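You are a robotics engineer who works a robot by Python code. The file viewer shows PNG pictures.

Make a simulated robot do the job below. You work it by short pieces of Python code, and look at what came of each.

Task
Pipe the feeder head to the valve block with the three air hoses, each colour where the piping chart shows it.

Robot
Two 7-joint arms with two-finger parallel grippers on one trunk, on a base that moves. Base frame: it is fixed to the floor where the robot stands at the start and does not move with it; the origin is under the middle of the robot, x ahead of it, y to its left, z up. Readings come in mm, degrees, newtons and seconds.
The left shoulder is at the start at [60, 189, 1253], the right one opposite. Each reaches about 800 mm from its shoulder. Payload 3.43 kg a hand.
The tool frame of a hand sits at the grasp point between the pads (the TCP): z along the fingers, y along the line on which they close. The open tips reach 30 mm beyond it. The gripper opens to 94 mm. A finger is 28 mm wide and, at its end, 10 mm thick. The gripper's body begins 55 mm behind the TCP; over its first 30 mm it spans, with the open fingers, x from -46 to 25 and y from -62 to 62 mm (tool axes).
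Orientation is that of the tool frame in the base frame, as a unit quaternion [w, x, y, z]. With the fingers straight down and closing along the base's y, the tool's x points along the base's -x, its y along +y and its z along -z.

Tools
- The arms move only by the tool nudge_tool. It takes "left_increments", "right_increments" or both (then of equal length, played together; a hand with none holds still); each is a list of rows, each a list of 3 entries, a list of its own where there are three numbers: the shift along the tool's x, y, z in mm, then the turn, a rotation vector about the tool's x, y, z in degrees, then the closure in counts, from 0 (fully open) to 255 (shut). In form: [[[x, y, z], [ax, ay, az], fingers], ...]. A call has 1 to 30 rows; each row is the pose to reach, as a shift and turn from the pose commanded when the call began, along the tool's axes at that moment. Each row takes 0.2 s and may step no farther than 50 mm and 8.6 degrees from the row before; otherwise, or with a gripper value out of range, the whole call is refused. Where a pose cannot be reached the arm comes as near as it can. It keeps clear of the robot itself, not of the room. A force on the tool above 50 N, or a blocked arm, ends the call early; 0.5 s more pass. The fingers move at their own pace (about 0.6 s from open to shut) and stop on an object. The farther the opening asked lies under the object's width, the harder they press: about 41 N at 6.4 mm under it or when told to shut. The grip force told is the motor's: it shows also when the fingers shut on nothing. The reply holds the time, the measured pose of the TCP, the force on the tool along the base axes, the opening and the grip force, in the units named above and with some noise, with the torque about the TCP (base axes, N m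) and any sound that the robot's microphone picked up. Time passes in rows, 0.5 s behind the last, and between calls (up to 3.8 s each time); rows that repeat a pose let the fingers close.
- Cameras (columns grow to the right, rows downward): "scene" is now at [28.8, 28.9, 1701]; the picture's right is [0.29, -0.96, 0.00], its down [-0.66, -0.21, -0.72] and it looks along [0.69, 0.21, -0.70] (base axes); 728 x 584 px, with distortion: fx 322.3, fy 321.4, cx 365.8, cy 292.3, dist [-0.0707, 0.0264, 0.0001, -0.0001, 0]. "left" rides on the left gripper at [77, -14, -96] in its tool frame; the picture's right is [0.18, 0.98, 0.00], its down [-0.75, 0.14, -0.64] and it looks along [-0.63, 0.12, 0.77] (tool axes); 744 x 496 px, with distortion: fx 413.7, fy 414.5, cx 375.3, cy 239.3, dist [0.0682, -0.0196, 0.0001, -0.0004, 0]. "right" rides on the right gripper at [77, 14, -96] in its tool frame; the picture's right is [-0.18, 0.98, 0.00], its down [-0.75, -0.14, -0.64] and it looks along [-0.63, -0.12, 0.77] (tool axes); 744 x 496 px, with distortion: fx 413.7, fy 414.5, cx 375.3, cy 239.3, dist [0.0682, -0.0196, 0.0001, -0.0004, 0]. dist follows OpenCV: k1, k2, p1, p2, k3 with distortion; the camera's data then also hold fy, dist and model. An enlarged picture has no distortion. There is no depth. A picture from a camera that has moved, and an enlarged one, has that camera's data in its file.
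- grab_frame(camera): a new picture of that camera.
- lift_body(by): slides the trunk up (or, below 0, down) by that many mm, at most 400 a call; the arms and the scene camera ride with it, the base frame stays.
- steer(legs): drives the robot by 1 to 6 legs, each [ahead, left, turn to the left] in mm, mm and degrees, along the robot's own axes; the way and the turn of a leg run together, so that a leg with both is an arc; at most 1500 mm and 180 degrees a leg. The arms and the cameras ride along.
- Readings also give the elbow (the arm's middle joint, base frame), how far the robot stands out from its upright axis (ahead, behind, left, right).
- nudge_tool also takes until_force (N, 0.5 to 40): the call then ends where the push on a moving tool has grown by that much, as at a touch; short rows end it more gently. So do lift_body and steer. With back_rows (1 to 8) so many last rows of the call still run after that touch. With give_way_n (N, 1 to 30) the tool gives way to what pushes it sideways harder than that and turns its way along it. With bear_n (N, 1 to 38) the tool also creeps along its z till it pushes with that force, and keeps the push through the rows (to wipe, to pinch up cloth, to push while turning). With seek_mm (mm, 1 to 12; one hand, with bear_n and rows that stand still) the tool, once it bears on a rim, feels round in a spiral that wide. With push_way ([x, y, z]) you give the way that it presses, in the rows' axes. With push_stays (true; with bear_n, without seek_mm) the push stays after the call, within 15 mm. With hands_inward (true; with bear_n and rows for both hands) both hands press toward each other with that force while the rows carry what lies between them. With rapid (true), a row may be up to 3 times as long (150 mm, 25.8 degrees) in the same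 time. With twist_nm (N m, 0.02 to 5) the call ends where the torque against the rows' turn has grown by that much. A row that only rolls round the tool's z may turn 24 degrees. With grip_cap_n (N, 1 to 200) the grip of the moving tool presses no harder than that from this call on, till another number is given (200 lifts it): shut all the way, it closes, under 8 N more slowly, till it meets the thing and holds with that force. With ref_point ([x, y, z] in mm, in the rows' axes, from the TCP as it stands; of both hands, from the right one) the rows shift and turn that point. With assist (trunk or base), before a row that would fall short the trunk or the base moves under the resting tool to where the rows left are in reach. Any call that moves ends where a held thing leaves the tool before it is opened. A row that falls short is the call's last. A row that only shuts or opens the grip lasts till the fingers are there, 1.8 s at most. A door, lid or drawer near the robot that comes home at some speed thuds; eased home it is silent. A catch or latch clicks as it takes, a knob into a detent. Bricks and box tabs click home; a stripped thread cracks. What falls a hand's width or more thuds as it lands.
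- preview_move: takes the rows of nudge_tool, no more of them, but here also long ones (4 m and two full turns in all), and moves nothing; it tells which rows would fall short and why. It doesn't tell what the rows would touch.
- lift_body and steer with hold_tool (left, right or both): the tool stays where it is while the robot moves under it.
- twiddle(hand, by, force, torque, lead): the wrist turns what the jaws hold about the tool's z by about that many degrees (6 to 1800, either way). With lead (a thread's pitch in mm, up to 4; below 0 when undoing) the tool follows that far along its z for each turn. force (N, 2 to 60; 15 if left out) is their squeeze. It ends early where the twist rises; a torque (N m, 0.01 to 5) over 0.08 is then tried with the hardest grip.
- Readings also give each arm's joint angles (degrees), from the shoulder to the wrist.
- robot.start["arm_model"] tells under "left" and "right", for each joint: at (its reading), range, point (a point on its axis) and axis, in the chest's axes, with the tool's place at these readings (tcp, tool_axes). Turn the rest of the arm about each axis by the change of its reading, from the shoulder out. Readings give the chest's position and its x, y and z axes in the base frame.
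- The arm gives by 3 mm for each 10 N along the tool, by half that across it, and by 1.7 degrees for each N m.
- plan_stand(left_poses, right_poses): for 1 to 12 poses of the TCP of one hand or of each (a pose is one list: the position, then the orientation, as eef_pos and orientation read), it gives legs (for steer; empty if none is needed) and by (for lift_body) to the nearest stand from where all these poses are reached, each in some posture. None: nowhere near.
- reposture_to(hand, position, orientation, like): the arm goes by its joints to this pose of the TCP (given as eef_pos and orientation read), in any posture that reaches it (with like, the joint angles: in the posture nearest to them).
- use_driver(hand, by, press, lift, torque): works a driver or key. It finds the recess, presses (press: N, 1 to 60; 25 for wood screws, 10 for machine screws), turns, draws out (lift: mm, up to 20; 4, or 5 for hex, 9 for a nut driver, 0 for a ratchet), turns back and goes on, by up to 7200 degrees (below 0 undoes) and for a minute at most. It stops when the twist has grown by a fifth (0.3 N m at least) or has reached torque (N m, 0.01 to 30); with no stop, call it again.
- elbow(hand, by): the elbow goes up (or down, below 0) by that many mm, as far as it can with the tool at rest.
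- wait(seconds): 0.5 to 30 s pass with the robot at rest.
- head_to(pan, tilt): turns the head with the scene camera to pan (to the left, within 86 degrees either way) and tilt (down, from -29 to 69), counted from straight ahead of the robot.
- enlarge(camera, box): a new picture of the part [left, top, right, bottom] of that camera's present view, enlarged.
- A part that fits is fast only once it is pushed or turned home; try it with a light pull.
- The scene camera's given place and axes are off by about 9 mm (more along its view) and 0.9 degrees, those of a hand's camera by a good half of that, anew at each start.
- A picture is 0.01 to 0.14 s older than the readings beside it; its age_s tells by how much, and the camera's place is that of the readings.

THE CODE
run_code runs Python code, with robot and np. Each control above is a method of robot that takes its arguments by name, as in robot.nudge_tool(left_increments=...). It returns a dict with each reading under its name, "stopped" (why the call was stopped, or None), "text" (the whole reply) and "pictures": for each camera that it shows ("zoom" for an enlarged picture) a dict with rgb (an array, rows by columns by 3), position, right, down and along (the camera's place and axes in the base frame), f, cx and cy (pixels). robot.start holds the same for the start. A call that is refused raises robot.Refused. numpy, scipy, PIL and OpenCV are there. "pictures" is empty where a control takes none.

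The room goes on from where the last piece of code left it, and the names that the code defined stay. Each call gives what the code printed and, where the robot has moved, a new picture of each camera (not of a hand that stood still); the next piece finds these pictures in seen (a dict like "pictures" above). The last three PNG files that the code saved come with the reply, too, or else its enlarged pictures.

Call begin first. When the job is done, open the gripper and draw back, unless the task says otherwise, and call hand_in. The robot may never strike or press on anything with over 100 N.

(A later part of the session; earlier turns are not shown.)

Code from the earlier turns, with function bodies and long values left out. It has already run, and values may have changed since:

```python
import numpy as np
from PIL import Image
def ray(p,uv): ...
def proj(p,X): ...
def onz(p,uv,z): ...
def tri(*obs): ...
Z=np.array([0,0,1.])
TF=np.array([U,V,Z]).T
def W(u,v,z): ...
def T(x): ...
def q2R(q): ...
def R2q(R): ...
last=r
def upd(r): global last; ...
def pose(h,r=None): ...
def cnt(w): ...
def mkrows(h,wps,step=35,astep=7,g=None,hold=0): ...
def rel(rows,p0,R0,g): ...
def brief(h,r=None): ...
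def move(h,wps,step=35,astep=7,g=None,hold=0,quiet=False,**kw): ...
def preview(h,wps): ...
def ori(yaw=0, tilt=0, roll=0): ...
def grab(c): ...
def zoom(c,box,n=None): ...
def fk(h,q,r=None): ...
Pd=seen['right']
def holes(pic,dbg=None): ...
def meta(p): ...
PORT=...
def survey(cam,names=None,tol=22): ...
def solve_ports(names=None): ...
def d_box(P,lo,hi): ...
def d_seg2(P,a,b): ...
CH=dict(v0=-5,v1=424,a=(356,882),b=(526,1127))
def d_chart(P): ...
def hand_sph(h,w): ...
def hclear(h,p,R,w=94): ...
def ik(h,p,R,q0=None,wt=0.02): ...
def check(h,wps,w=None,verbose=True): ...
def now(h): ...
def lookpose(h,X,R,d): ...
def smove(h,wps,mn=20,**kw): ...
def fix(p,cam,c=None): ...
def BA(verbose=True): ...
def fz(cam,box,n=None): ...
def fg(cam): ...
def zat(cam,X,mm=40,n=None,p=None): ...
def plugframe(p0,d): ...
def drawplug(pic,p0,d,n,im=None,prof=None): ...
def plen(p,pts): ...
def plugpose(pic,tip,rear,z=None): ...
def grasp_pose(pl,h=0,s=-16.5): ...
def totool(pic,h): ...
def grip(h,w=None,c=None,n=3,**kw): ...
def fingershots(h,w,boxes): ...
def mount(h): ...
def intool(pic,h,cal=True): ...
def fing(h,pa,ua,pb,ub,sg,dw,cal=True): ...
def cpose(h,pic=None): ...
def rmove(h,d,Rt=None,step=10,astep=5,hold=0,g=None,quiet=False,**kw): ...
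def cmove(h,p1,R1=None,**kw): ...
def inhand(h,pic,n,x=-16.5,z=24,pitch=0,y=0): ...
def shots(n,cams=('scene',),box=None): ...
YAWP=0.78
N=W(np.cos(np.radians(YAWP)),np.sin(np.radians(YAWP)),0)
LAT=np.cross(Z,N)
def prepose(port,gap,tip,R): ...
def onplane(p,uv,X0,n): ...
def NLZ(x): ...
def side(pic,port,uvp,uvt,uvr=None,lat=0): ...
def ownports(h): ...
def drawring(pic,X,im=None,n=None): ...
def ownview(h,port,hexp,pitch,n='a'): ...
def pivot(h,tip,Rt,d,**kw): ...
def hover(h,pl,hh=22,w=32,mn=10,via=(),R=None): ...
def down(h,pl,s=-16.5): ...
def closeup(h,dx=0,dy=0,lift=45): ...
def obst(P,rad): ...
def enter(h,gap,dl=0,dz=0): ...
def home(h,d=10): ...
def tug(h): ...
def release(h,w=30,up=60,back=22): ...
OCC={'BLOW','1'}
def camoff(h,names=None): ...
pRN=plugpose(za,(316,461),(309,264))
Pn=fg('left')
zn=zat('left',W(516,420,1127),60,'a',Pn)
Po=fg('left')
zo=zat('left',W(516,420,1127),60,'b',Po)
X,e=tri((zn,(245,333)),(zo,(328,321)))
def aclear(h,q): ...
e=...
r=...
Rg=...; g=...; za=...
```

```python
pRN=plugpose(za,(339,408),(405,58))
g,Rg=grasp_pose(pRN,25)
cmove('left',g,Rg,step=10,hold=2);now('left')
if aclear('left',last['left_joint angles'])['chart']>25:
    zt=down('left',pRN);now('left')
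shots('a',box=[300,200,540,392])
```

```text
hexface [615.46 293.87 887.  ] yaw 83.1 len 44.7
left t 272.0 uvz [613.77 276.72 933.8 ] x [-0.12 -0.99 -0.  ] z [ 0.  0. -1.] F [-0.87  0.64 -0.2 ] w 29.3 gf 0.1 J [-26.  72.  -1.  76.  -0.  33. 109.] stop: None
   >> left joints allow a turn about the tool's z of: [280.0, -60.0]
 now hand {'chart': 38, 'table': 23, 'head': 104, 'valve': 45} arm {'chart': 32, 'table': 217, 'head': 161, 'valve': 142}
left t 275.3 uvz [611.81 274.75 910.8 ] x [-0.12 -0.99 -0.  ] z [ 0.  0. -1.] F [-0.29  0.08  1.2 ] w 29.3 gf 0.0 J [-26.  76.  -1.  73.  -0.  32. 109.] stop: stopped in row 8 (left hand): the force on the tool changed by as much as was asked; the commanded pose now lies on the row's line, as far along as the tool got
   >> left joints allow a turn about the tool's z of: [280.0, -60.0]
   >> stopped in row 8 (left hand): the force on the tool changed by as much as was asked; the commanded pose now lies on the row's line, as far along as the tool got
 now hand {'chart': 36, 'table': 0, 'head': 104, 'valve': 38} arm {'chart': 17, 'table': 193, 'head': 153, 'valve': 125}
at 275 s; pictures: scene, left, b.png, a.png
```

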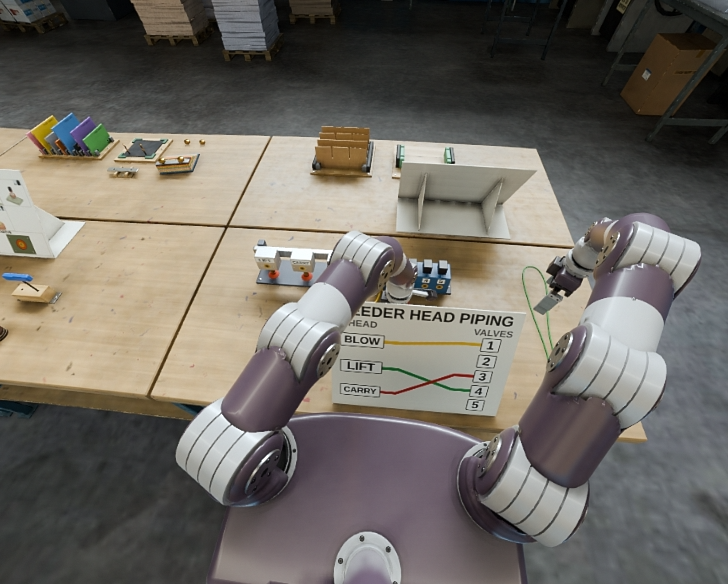

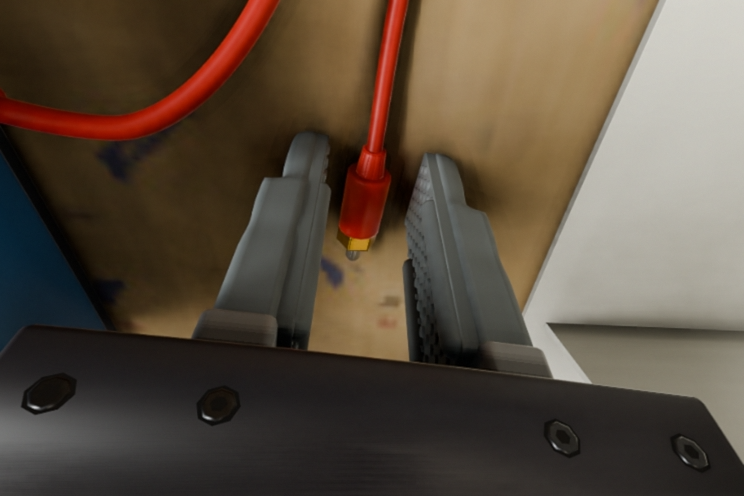

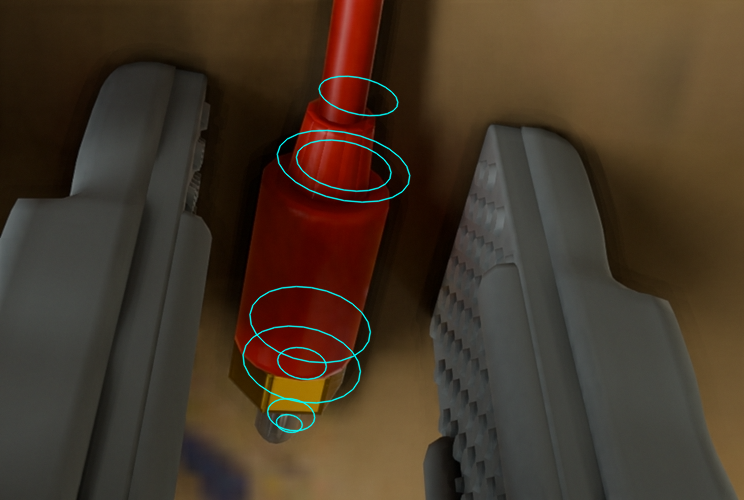

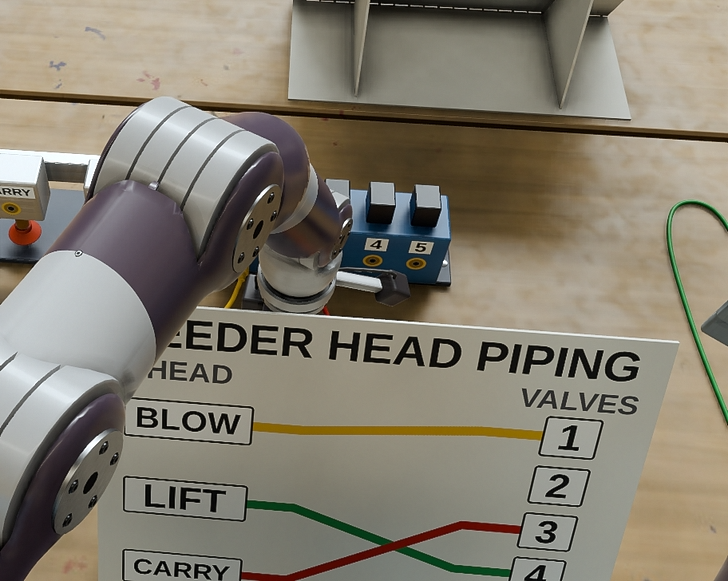

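```python
zt=closeup('left',-1.5,-1.9,lift=70)
r=smove('left',[(W(618,330,1040),ori(83,0)),(W(620,480,1060),ori(83,0)),(W(615,600,1060),ori(80,0))],step=14,mn=15)
r=smove('right',[(W(635,60,1060),ori(85,8))],mn=15,hold=1)
shots('a',box=[200,210,480,434])
```

```text
left t 278.1 uvz [615.15 276.05 911.7 ] x [-0.12 -0.99 -0.  ] z [-0.  0. -1.] F [ 0.12 -0.34  0.  ] w 12.9 gf 41.1 J [-26.  76.  -1.  73.  -0.  33. 109.] stop: None
   >> left joints allow a turn about the tool's z of: [280.0, -60.0]
left t 279.9 uvz [613.73 276.94 980.5 ] x [-0.12 -0.99 -0.  ] z [-0.  0. -1.] F [-0.23 -0.87 -0.4 ] w 12.9 gf 41.3 J [-26.  65.  -1.  80.  -0.  37. 109.] stop: None
   >> left joints allow a turn about the tool's z of: [280.0, -60.0]
 chk hand {'chart': 39, 'table': 90, 'head': 83, 'valve': 79} arm {'chart': 75, 'table': 283, 'head': 189, 'valve': 195} ikerr 0.0 q [14. 50. -1. 93.  0. 38. 65.]
left t 286.1 uvz [ 615.25  598.96 1059.5 ] x [-0.17 -0.99  0.  ] z [ 0. -0. -1.] F [ 0.27  0.24 -0.6 ] w 12.8 gf 40.6 J [14. 48.  2. 92.  0. 38. 66.] stop: None
   >> left joints allow a turn about the tool's z of: [230.0, -100.0]
 now hand {'chart': 111, 'table': 149, 'head': 82, 'valve': 239} arm {'chart': 188, 'table': 344, 'head': 221, 'valve': 347}
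 chk hand {'chart': 55, 'table': 148, 'head': 310, 'valve': 79} arm {'chart': 125, 'table': 341, 'head': 390, 'valve': 257} ikerr 0.0 q [   9.   42.   21.   75.   12.   43. -103.]
right t 288.3 uvz [ 635.24   60.43 1061.4 ] x [-0.09 -0.99 -0.14] z [ 0.01  0.14 -0.99] F [ 0.65 -0.27 -0.7 ] w 93.8 gf 0.0 J [  10.   41.   21.   75.   12.   44. -103.] stop: None
   >> right joints allow a turn about the tool's z of: [270.0, -70.0]
 now hand {'chart': 59, 'table': 150, 'head': 310, 'valve': 80} arm {'chart': 126, 'table': 342, 'head': 392, 'valve': 259}
at 288 s; pictures: scene, right, left, b.png, a.png
```

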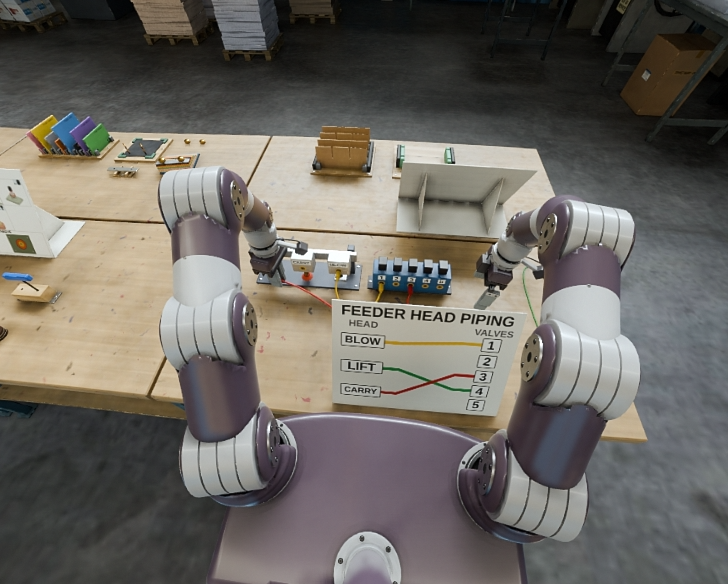

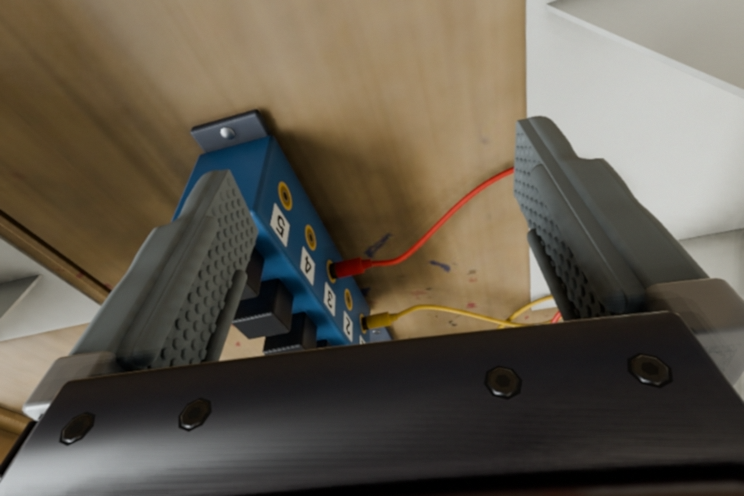

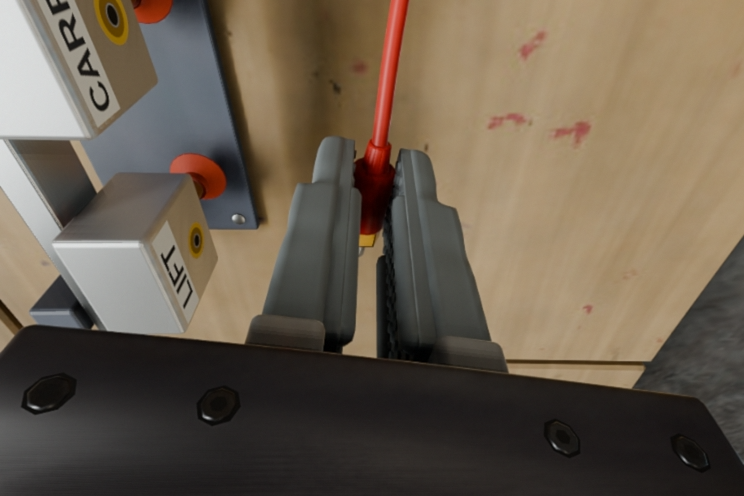

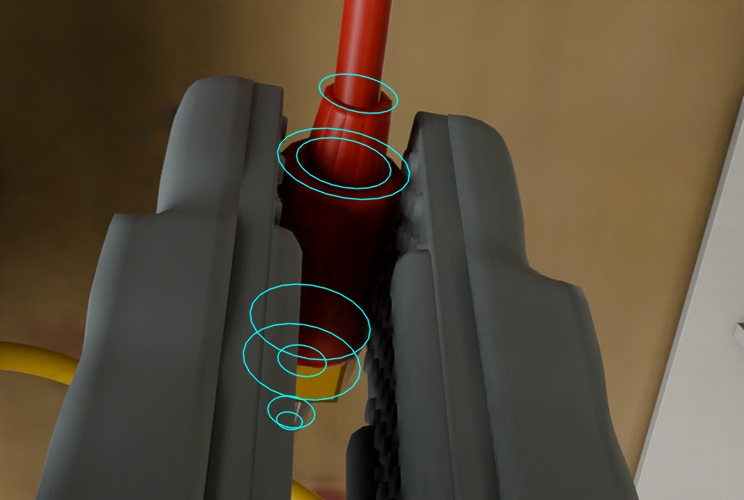

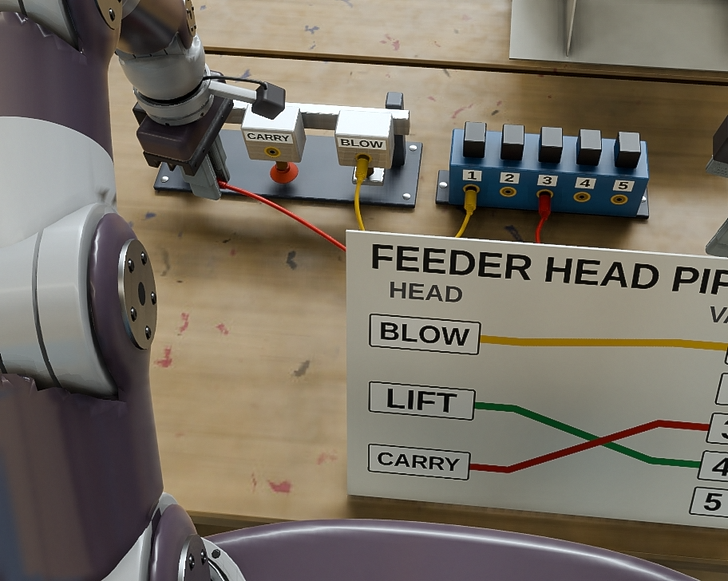

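```python
tipL=[-27.3,0.3,25]
pp=prepose('CARRY',25,tipL,ori(YAWP,3))
r=smove('left',[(W(615,680,1050),ori(65,0)),(W(635,660,1030),ori(25,0)),(W(650,590,1015),ori(YAWP,2)),(pp[0]+Z*1,pp[1])],step=12,astep=4,mn=8,hold=2)
r=smove('right',[(W(632,200,1065),ori(82,20)),(W(625,370,1050),ori(76,32))],mn=12,hold=2)
zr=zat('right',PORT['CARRY']-N*32,50,'b')
```

```text
chk hand {'chart': 111, 'table': 85, 'head': 36, 'valve': 171} arm {'chart': 144, 'table': 278, 'head': 145, 'valve': 270} ikerr 0.0 q [ 9. 61.  2. 80.  1. 34. -9.]
left t 294.8 uvz [658.67 567.7  996.1 ] x [-1.   -0.01 -0.05] z [ 0.05 -0.   -1.  ] F [-0.06  0.95 -0.2 ] w 12.8 gf 41.5 J [ 9. 60.  4. 80.  1. 34. -9.] stop: None
   >> left joints allow a turn about the tool's z of: [160.0, -180.0]
 now hand {'chart': 112, 'table': 85, 'head': 38, 'valve': 173} arm {'chart': 144, 'table': 280, 'head': 147, 'valve': 271}
 chk hand {'chart': 35, 'table': 139, 'head': 53, 'valve': 55} arm {'chart': 75, 'table': 301, 'head': 224, 'valve': 219} ikerr 0.0 q [ -20.   41.   29.   73.   58.   31. -105.]
right t 297.3 uvz [ 625.23  371.49 1046.  ] x [-0.2  -0.83 -0.52] z [ 0.13  0.51 -0.85] F [-0.41  0.42  0.4 ] w 93.8 gf 0.1 J [ -20.   41.   30.   72.   57.   31. -106.] stop: None
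   >> right joints allow a turn about the tool's z of: [280.0, -80.0]
 now hand {'chart': 36, 'table': 134, 'head': 50, 'valve': 57} arm {'chart': 74, 'table': 298, 'head': 220, 'valve': 216}
at 297 s; pictures: scene, right, left, b.png
```

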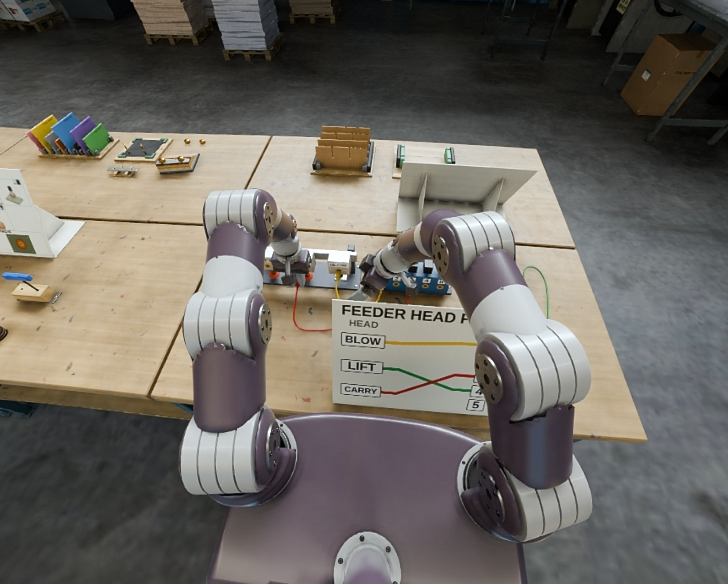

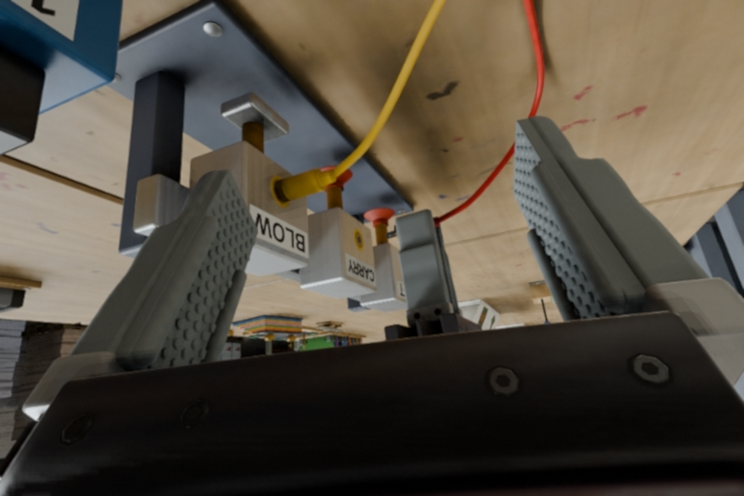

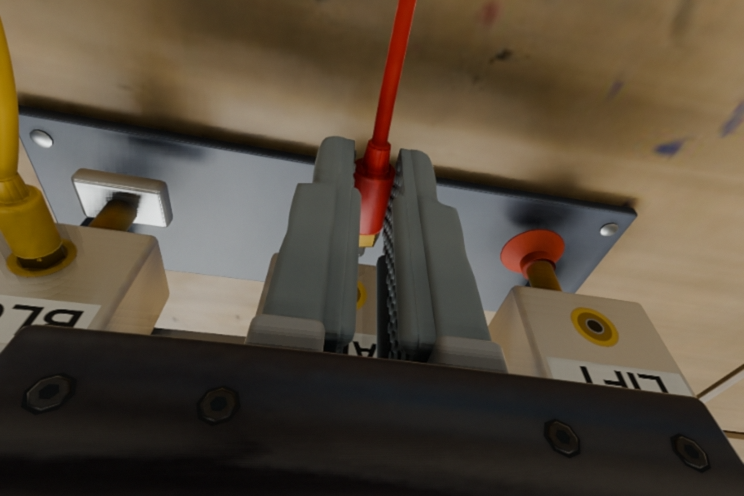

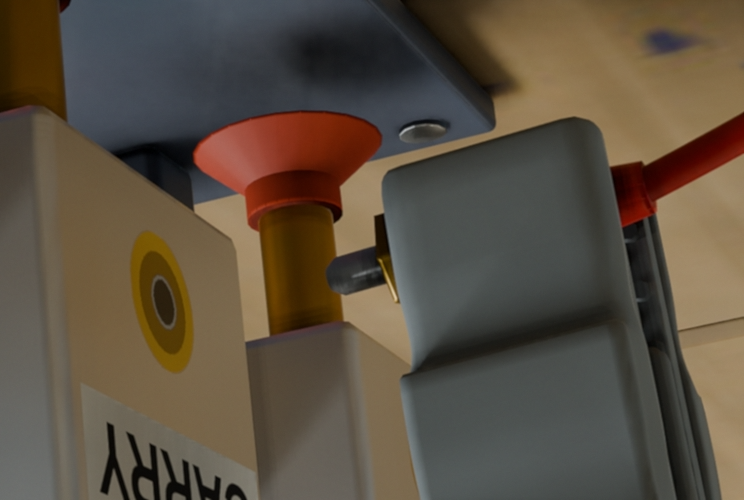

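```python
e2=ownview('left','CARRY',[-17.8,0.3,24.5],-1.5)
e=side(zr,'CARRY',(163,302),(327,278),(649,188),lat=e2@LAT)
```

```text
left {'LIFT': (np.float64(4.3), np.float64(23.9))}
  cam offset [ 0.49 -0.76 -0.25] res [-0.02  0.  ]
own cam: tip-port [-25.39   1.35   2.06] dir deg [0.14 1.17]
port seen-model [-0.49 -0.    0.06] tip-port [-23.94   1.35   1.48]
len 45.5 pitch(up+) 2.7
at 297 s; pictures: a.png
```

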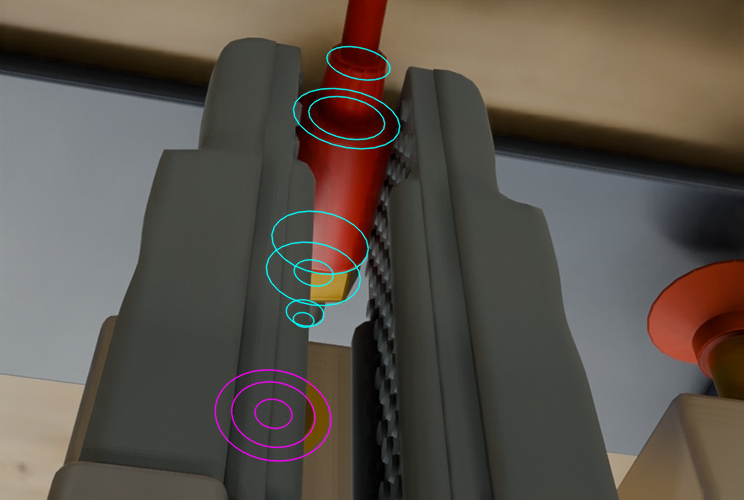

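```python
pivot('left',tipL,ori(YAWP,0.7),N*16.5-Z*1.5-LAT*1.4,step=5,astep=2,hold=3);now('left')
e2=ownview('left','CARRY',[-18,0.3,24.6],-0.5)
zr=zat('right',PORT['CARRY']-N*25,45,'b')
```

```text
left t 299.3 uvz [678.12 565.42 995.6 ] x [-1.   -0.01 -0.02] z [ 0.02  0.   -1.  ] F [-0.43  0.73 -0.6 ] w 12.8 gf 40.5 J [ 8. 64.  1. 72. -0. 41. -7.] stop: None
   >> left joints allow a turn about the tool's z of: [160.0, -180.0]
 now hand {'chart': 121, 'table': 85, 'head': 20, 'valve': 168} arm {'chart': 146, 'table': 278, 'head': 133, 'valve': 262}
left {'LIFT': (np.float64(3.7), np.float64(24.3))}
  cam offset [ 0.28 -0.22  0.03] res [-0.01  0.01]
own cam: tip-port [-7.65 -1.34  0.69] dir deg [0.16 0.48]
at 299 s; pictures: scene, left, a.png, b.png
```

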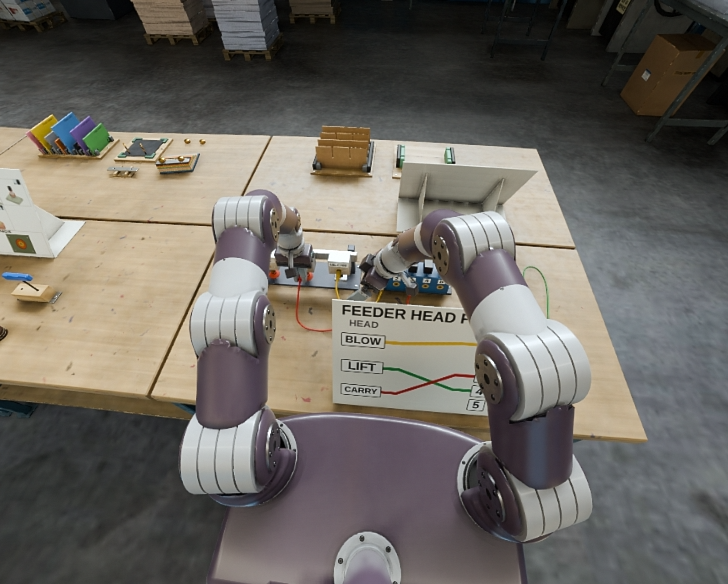

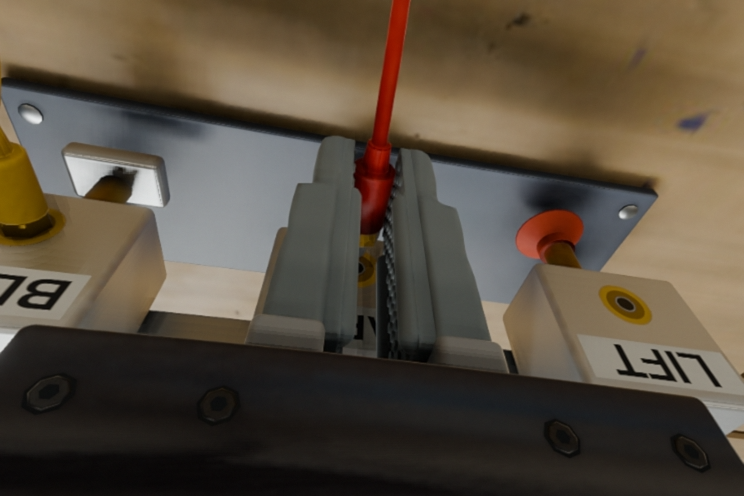

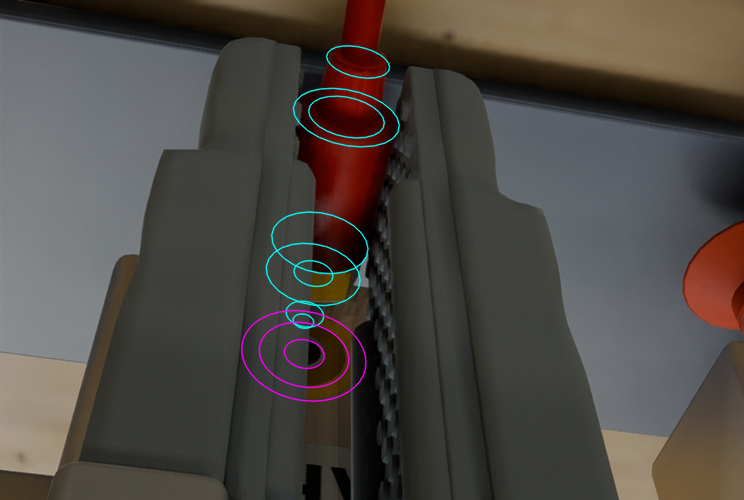

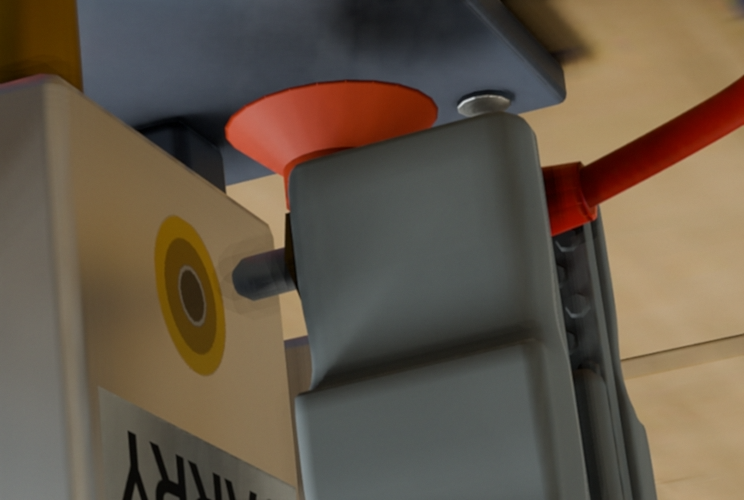

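```python
e=side(zr,'CARRY',(191,295),(233,280),(590,192),lat=e2@LAT)
rmove('left',N*2.5+LAT*1.1-Z*e[2]*0.8,step=1.5,hold=3)
e2=ownview('left','CARRY',[-18,0.3,24.6],-0.5)
zr=zat('right',PORT['CARRY']-N*25,45,'b')
```

```text
port seen-model [-0.51 -0.   -0.06] tip-port [-6.33 -1.34 -0.16]
len 45.9 pitch(up+) 0.7
left t 300.4 uvz [679.52 566.82 995.5 ] x [-1.   -0.01 -0.02] z [ 0.02  0.   -1.  ] F [-1.17 -0.52 -0.2 ] w 12.8 gf 40.8 J [ 8. 65.  1. 72. -0. 41. -8.] stop: None
   >> left joints allow a turn about the tool's z of: [160.0, -180.0]
left {'LIFT': (np.float64(4.4), np.float64(24.2))}
  cam offset [-0.32 -0.29 -0.63] res [-0.01 -0.02]
own cam: tip-port [-5.33 -0.55  1.39] dir deg [0.11 0.51]
at 300 s; pictures: scene, a.png, b.png
```

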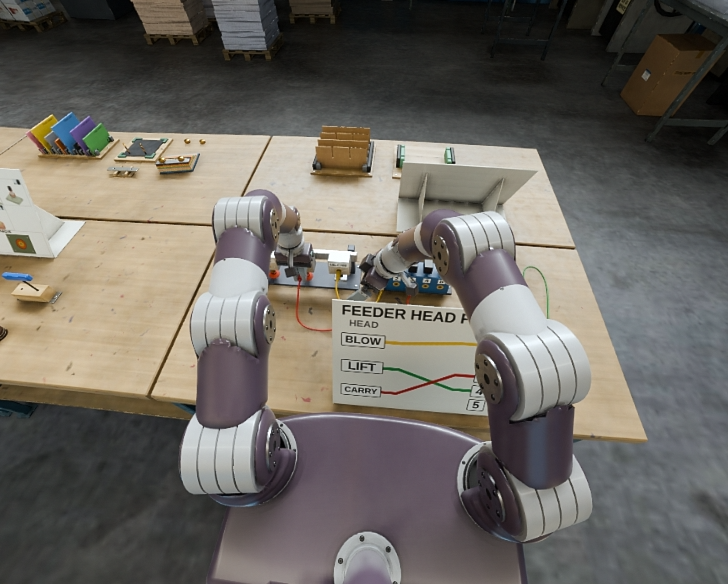

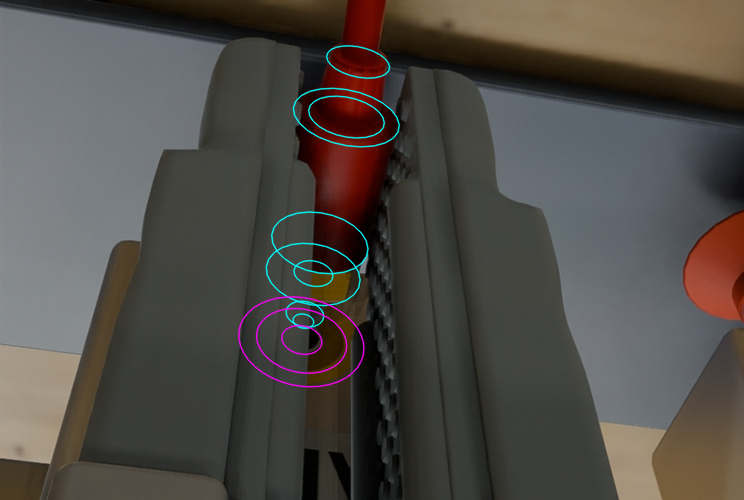

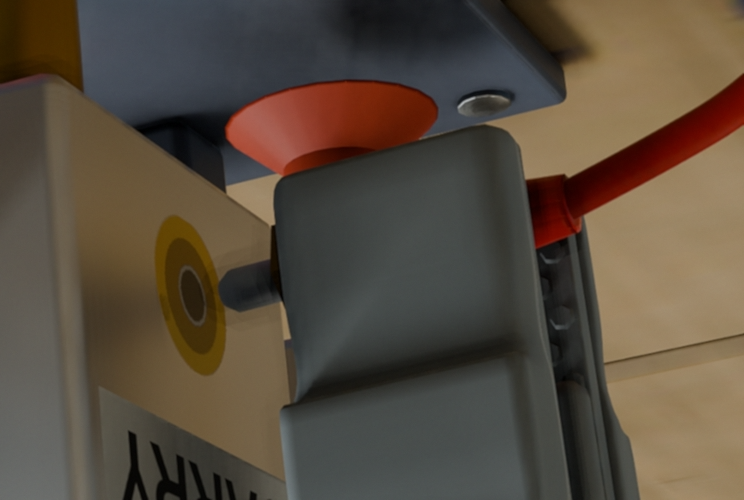

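```python
e=side(zr,'CARRY',(191,295),(220,291),(574,204),lat=e2@LAT)
dep=enter('left',-e@N,-e2@LAT*0.9,-e[2]*0.7)
zr=zat('right',PORT['CARRY']-N*25,45,'a')
if dep>2.4:
    s=home('left');print('snap',s)
    zr=zat('right',PORT['CARRY']-N*25,45,'b')
    if s: print('held',tug('left'))
```

```text
port seen-model [-0.47 -0.    0.04] tip-port [-4.15 -0.55  0.56]
len 45.8 pitch(up+) 0.8
left t 302.8 uvz [684.65 565.48 994.6 ] x [-1.   -0.01 -0.02] z [ 0.02 -0.   -1.  ] F [-0.07 -1.84  0.  ] w 12.8 gf 41.0 J [ 8. 66.  1. 70.  0. 42. -8.] stop: stopped in row 6 (left hand): the force on the tool changed by as much as was asked; the commanded pose now lies on the row's line, as far along as the tool got
   >> left joints allow a turn about the tool's z of: [160.0, -180.0]
   >> stopped in row 6 (left hand): the force on the tool changed by as much as was asked; the commanded pose now lies on the row's line, as far along as the tool got
depth about 1.0
at 303 s; pictures: scene, left, a.png
```

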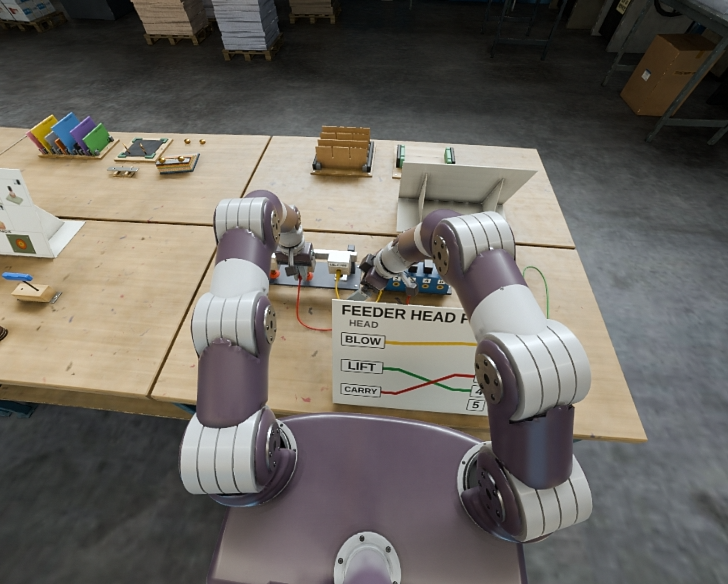

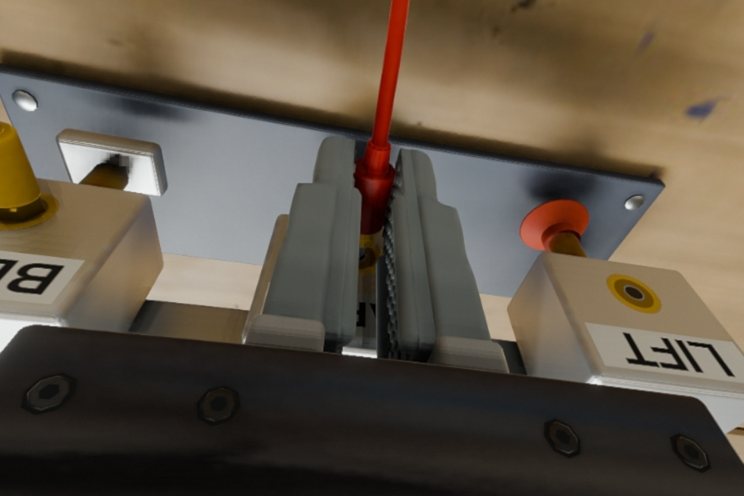

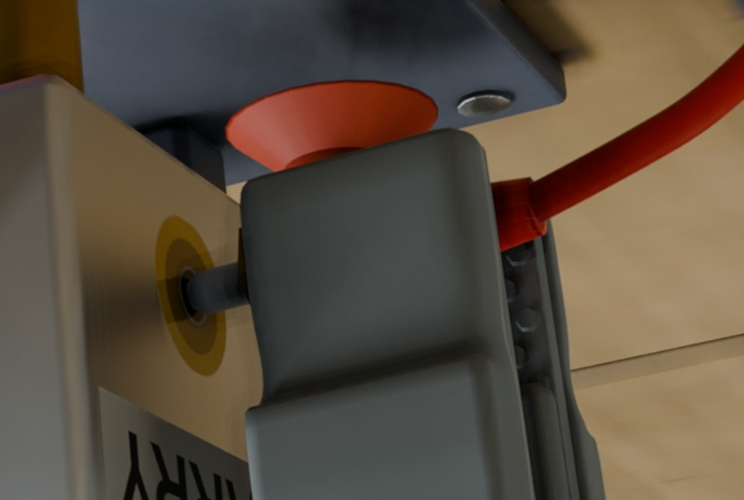

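```python
e2=ownview('left','CARRY',[-18,0.3,24.6],-0.5)
e=side(zr,'CARRY',(191,295),(187,292),(538,207),lat=e2@LAT)
z=zoom('left',[325,215,405,285]);im=np.clip(z['rgb'].astype(float)*2,0,255).astype(np.uint8);Image.fromarray(im).save('b.png')
```

```text
left {'LIFT': (np.float64(3.7), np.float64(24.3))}
  cam offset [ 1.51 -0.79  0.54] res [-0.03  0.04]
own cam: tip-port [-0.92 -0.59  0.5 ] dir deg [0.09 0.48]
port seen-model [-0.34 -0.   -0.1 ] tip-port [ 0.24 -0.59 -0.28]
len 45.8 pitch(up+) 0.5
at 303 s; pictures: a.png, b.png
```

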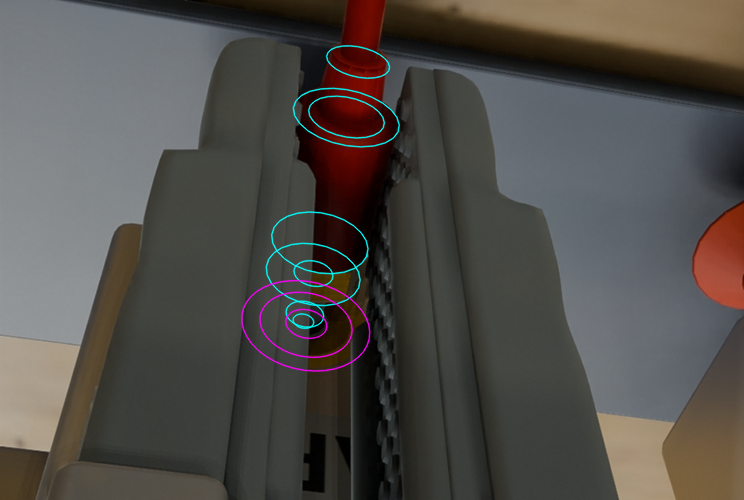

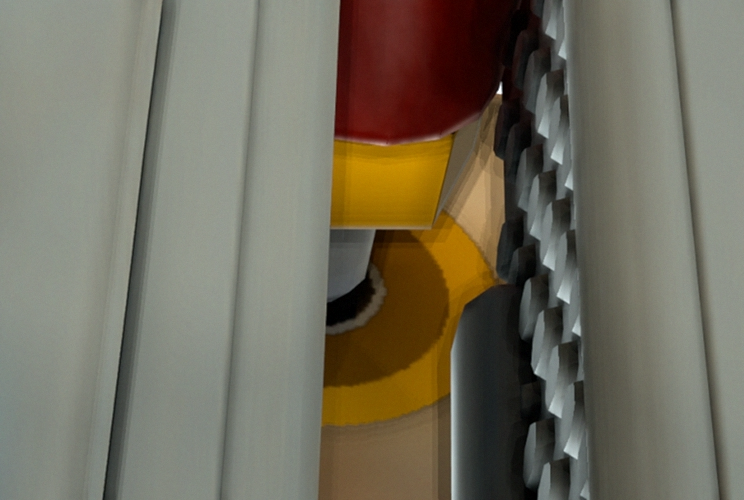

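```python
rmove('left',-N*2,step=1,hold=1,quiet=True)
rmove('left',LAT*0.7+Z*0.2,step=1,hold=3,quiet=True)
e2=ownview('left','CARRY',[-18,0.3,24.6],-0.5)
u0=pose('left')[0]@N
rmove('left',N*9,step=0.6,until_force=5);print(pose('left')[0]@N-u0)
zr=zat('right',PORT['CARRY']-N*25,45,'b')
```

```text
left {'LIFT': (np.float64(4.8), np.float64(24.2))}
  cam offset [-0.16 -0.73 -0.95] res [-0.02 -0.02]
own cam: tip-port [-2.95  0.69  0.29] dir deg [0.13 0.47]
left t 307.5 uvz [687.35 566.33 995.4 ] x [-1.   -0.01 -0.02] z [ 0.02  0.   -1.  ] F [-0.55 -1.72  0.7 ] w 12.8 gf 40.9 J [ 8. 66.  0. 69.  0. 43. -8.] stop: stopped in row 12 (left hand): the force on the tool changed by as much as was asked; the commanded pose now lies on the row's line, as far along as the tool got
   >> left joints allow a turn about the tool's z of: [160.0, -180.0]
   >> stopped in row 12 (left hand): the force on the tool changed by as much as was asked; the commanded pose now lies on the row's line, as far along as the tool got
4.717337495693187
at 307 s; pictures: scene, a.png, b.png
```

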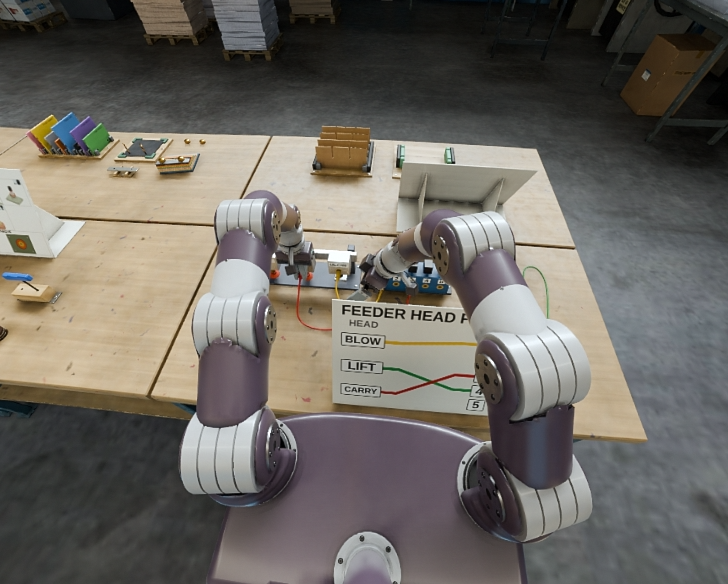

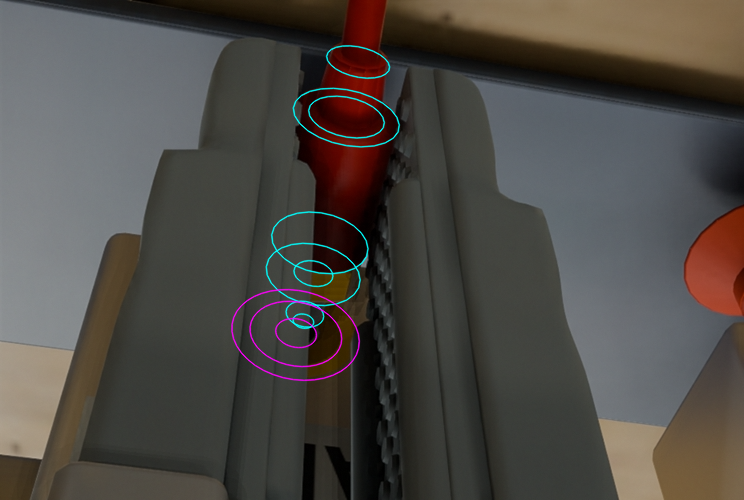

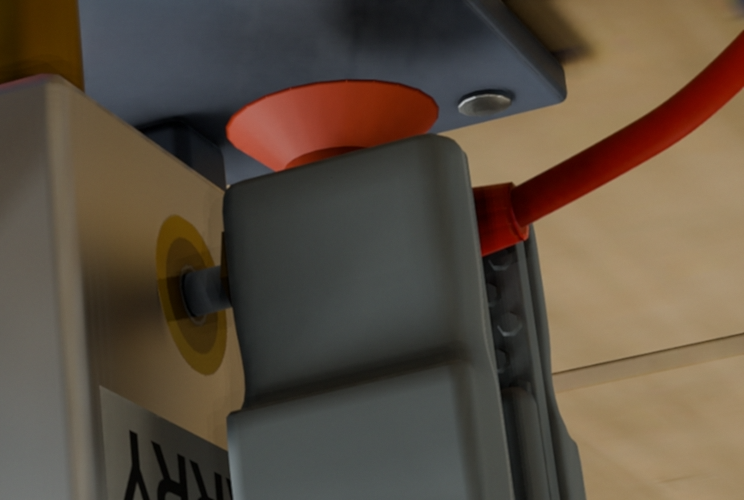

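```python
rmove('left',-LAT*0.4,hold=1,quiet=True)
s=home('left',11);print('snap',s)
zr=zat('right',PORT['CARRY']-N*25,45,'b')
if s: print('held',tug('left'))
```

```text
left t 311.3 uvz [693.65 565.93 996.3 ] x [-1.   -0.01 -0.01] z [ 0.01 -0.   -1.  ] F [-9.46 -2.19  2.8 ] w 12.8 gf 41.4 J [ 8. 69. -1. 65.  0. 46. -8.] stop: None
   >> left joints allow a turn about the tool's z of: [160.0, -180.0]
   >> heard: snap
snap True
left t 314.2 uvz [693.43 565.88 996.1 ] x [-1.   -0.01 -0.01] z [ 0.01 -0.   -1.  ] F [-0.48 -1.84  0.2 ] w 12.8 gf 40.9 J [ 8. 68. -0. 67.  0. 45. -8.] stop: stopped in row 4 (left hand): the force on the tool changed by as much as was asked; the commanded pose now lies on the row's line, as far along as the tool got
   >> left joints allow a turn about the tool's z of: [160.0, -180.0]
   >> stopped in row 4 (left hand): the force on the tool changed by as much as was asked; the commanded pose now lies on the row's line, as far along as the tool got
held True
at 314 s; pictures: scene, left, b.png
```

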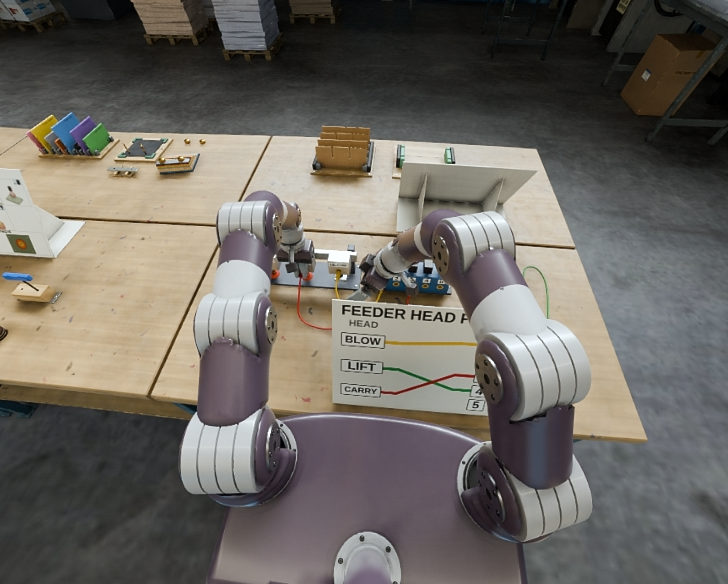

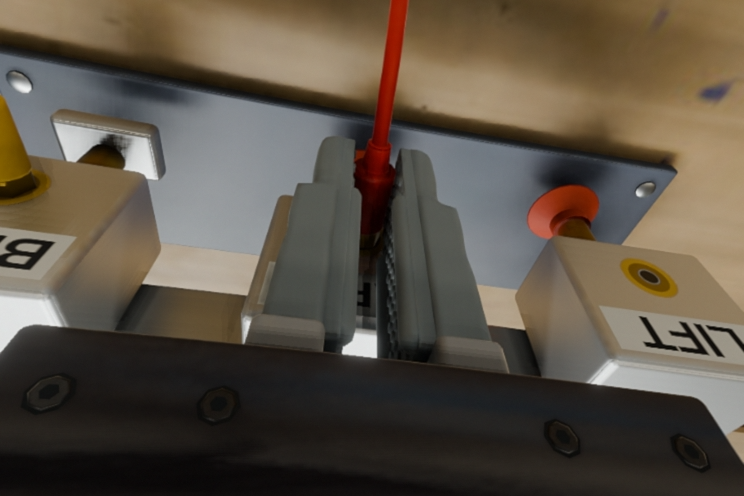

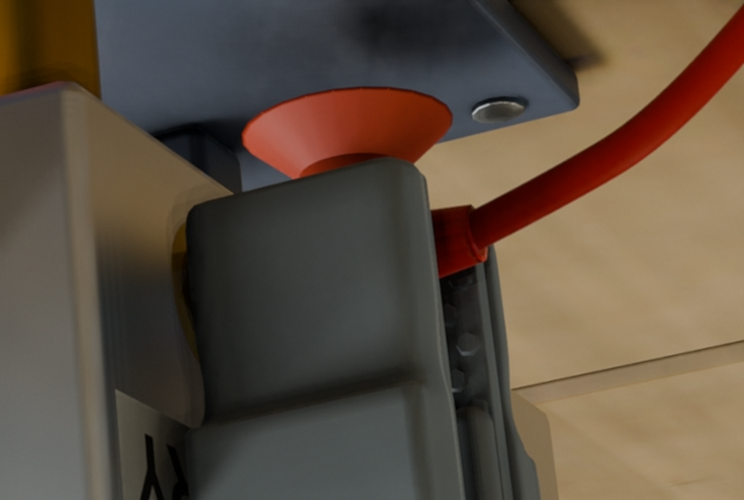

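```python
OCC.add('CARRY')
release('left')
zr=zat('right',PORT['CARRY']-N*20,45,'a')
r=smove('left',[(W(635,620,1085),ori(-30,0)),(W(625,640,1085),ori(-70,5))],mn=15,g=0)
r=smove('right',[(W(630,200,1075),ori(82,15)),(W(630,-60,1075),ori(60,5)),(W(540,-170,1120),ori(20,0)),(W(470,-170,1130),ori(0,0))],mn=15,hold=2)
Pq=fg('right')
shots('b',box=[380,220,660,444])
```

```text
left t 318.0 uvz [ 667.11  567.57 1058.6 ] x [-1.   -0.01 -0.01] z [ 0.01 -0.   -1.  ] F [-0.15 -0.17  0.  ] w 29.7 gf 0.0 J [ 9. 54.  1. 78.  0. 45. -8.] stop: None
   >> left joints allow a turn about the tool's z of: [160.0, -180.0]
 now hand {'chart': 118, 'table': 148, 'head': 35, 'valve': 198} arm {'chart': 183, 'table': 343, 'head': 197, 'valve': 313}
 chk hand {'chart': 136, 'table': 155, 'head': 44, 'valve': 213} arm {'chart': 192, 'table': 348, 'head': 203, 'valve': 327} ikerr 0.0 q [ 21.  48.   2.  85.   7.  45. -96.]
left t 320.7 uvz [ 624.32  638.55 1085.6 ] x [-0.34  0.94 -0.09] z [ 0.03 -0.08 -1.  ] F [ 0.2   0.36 -0.7 ] w 93.5 gf 0.3 J [ 20.  47.   4.  85.   7.  45. -95.] stop: None
   >> left joints allow a turn about the tool's z of: [70.0, -260.0]
 now hand {'chart': 169, 'table': 174, 'head': 53, 'valve': 295} arm {'chart': 239, 'table': 362, 'head': 239, 'valve': 400}
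 chk hand {'chart': 40, 'table': 138, 'head': 73, 'valve': 52} arm {'chart': 84, 'table': 307, 'head': 232, 'valve': 221} ikerr 0.0 q [ 43.  23.  23.  91.   0.  43. -43.]
right t 325.7 uvz [ 468.97 -174.03 1129.2 ] x [-1. -0.  0.] z [-0. -0. -1.] F [-0.2  -0.36 -0.6 ] w 93.8 gf 0.0 J [ 44.  23.  24.  90.   0.  43. -44.] stop: None
   >> right joints allow a turn about the tool's z of: [210.0, -120.0]
 now hand {'chart': 112, 'table': 219, 'head': 573, 'valve': 356} arm {'chart': 217, 'table': 362, 'head': 619, 'valve': 482}
at 326 s; pictures: scene, right, left, a.png, b.png
```

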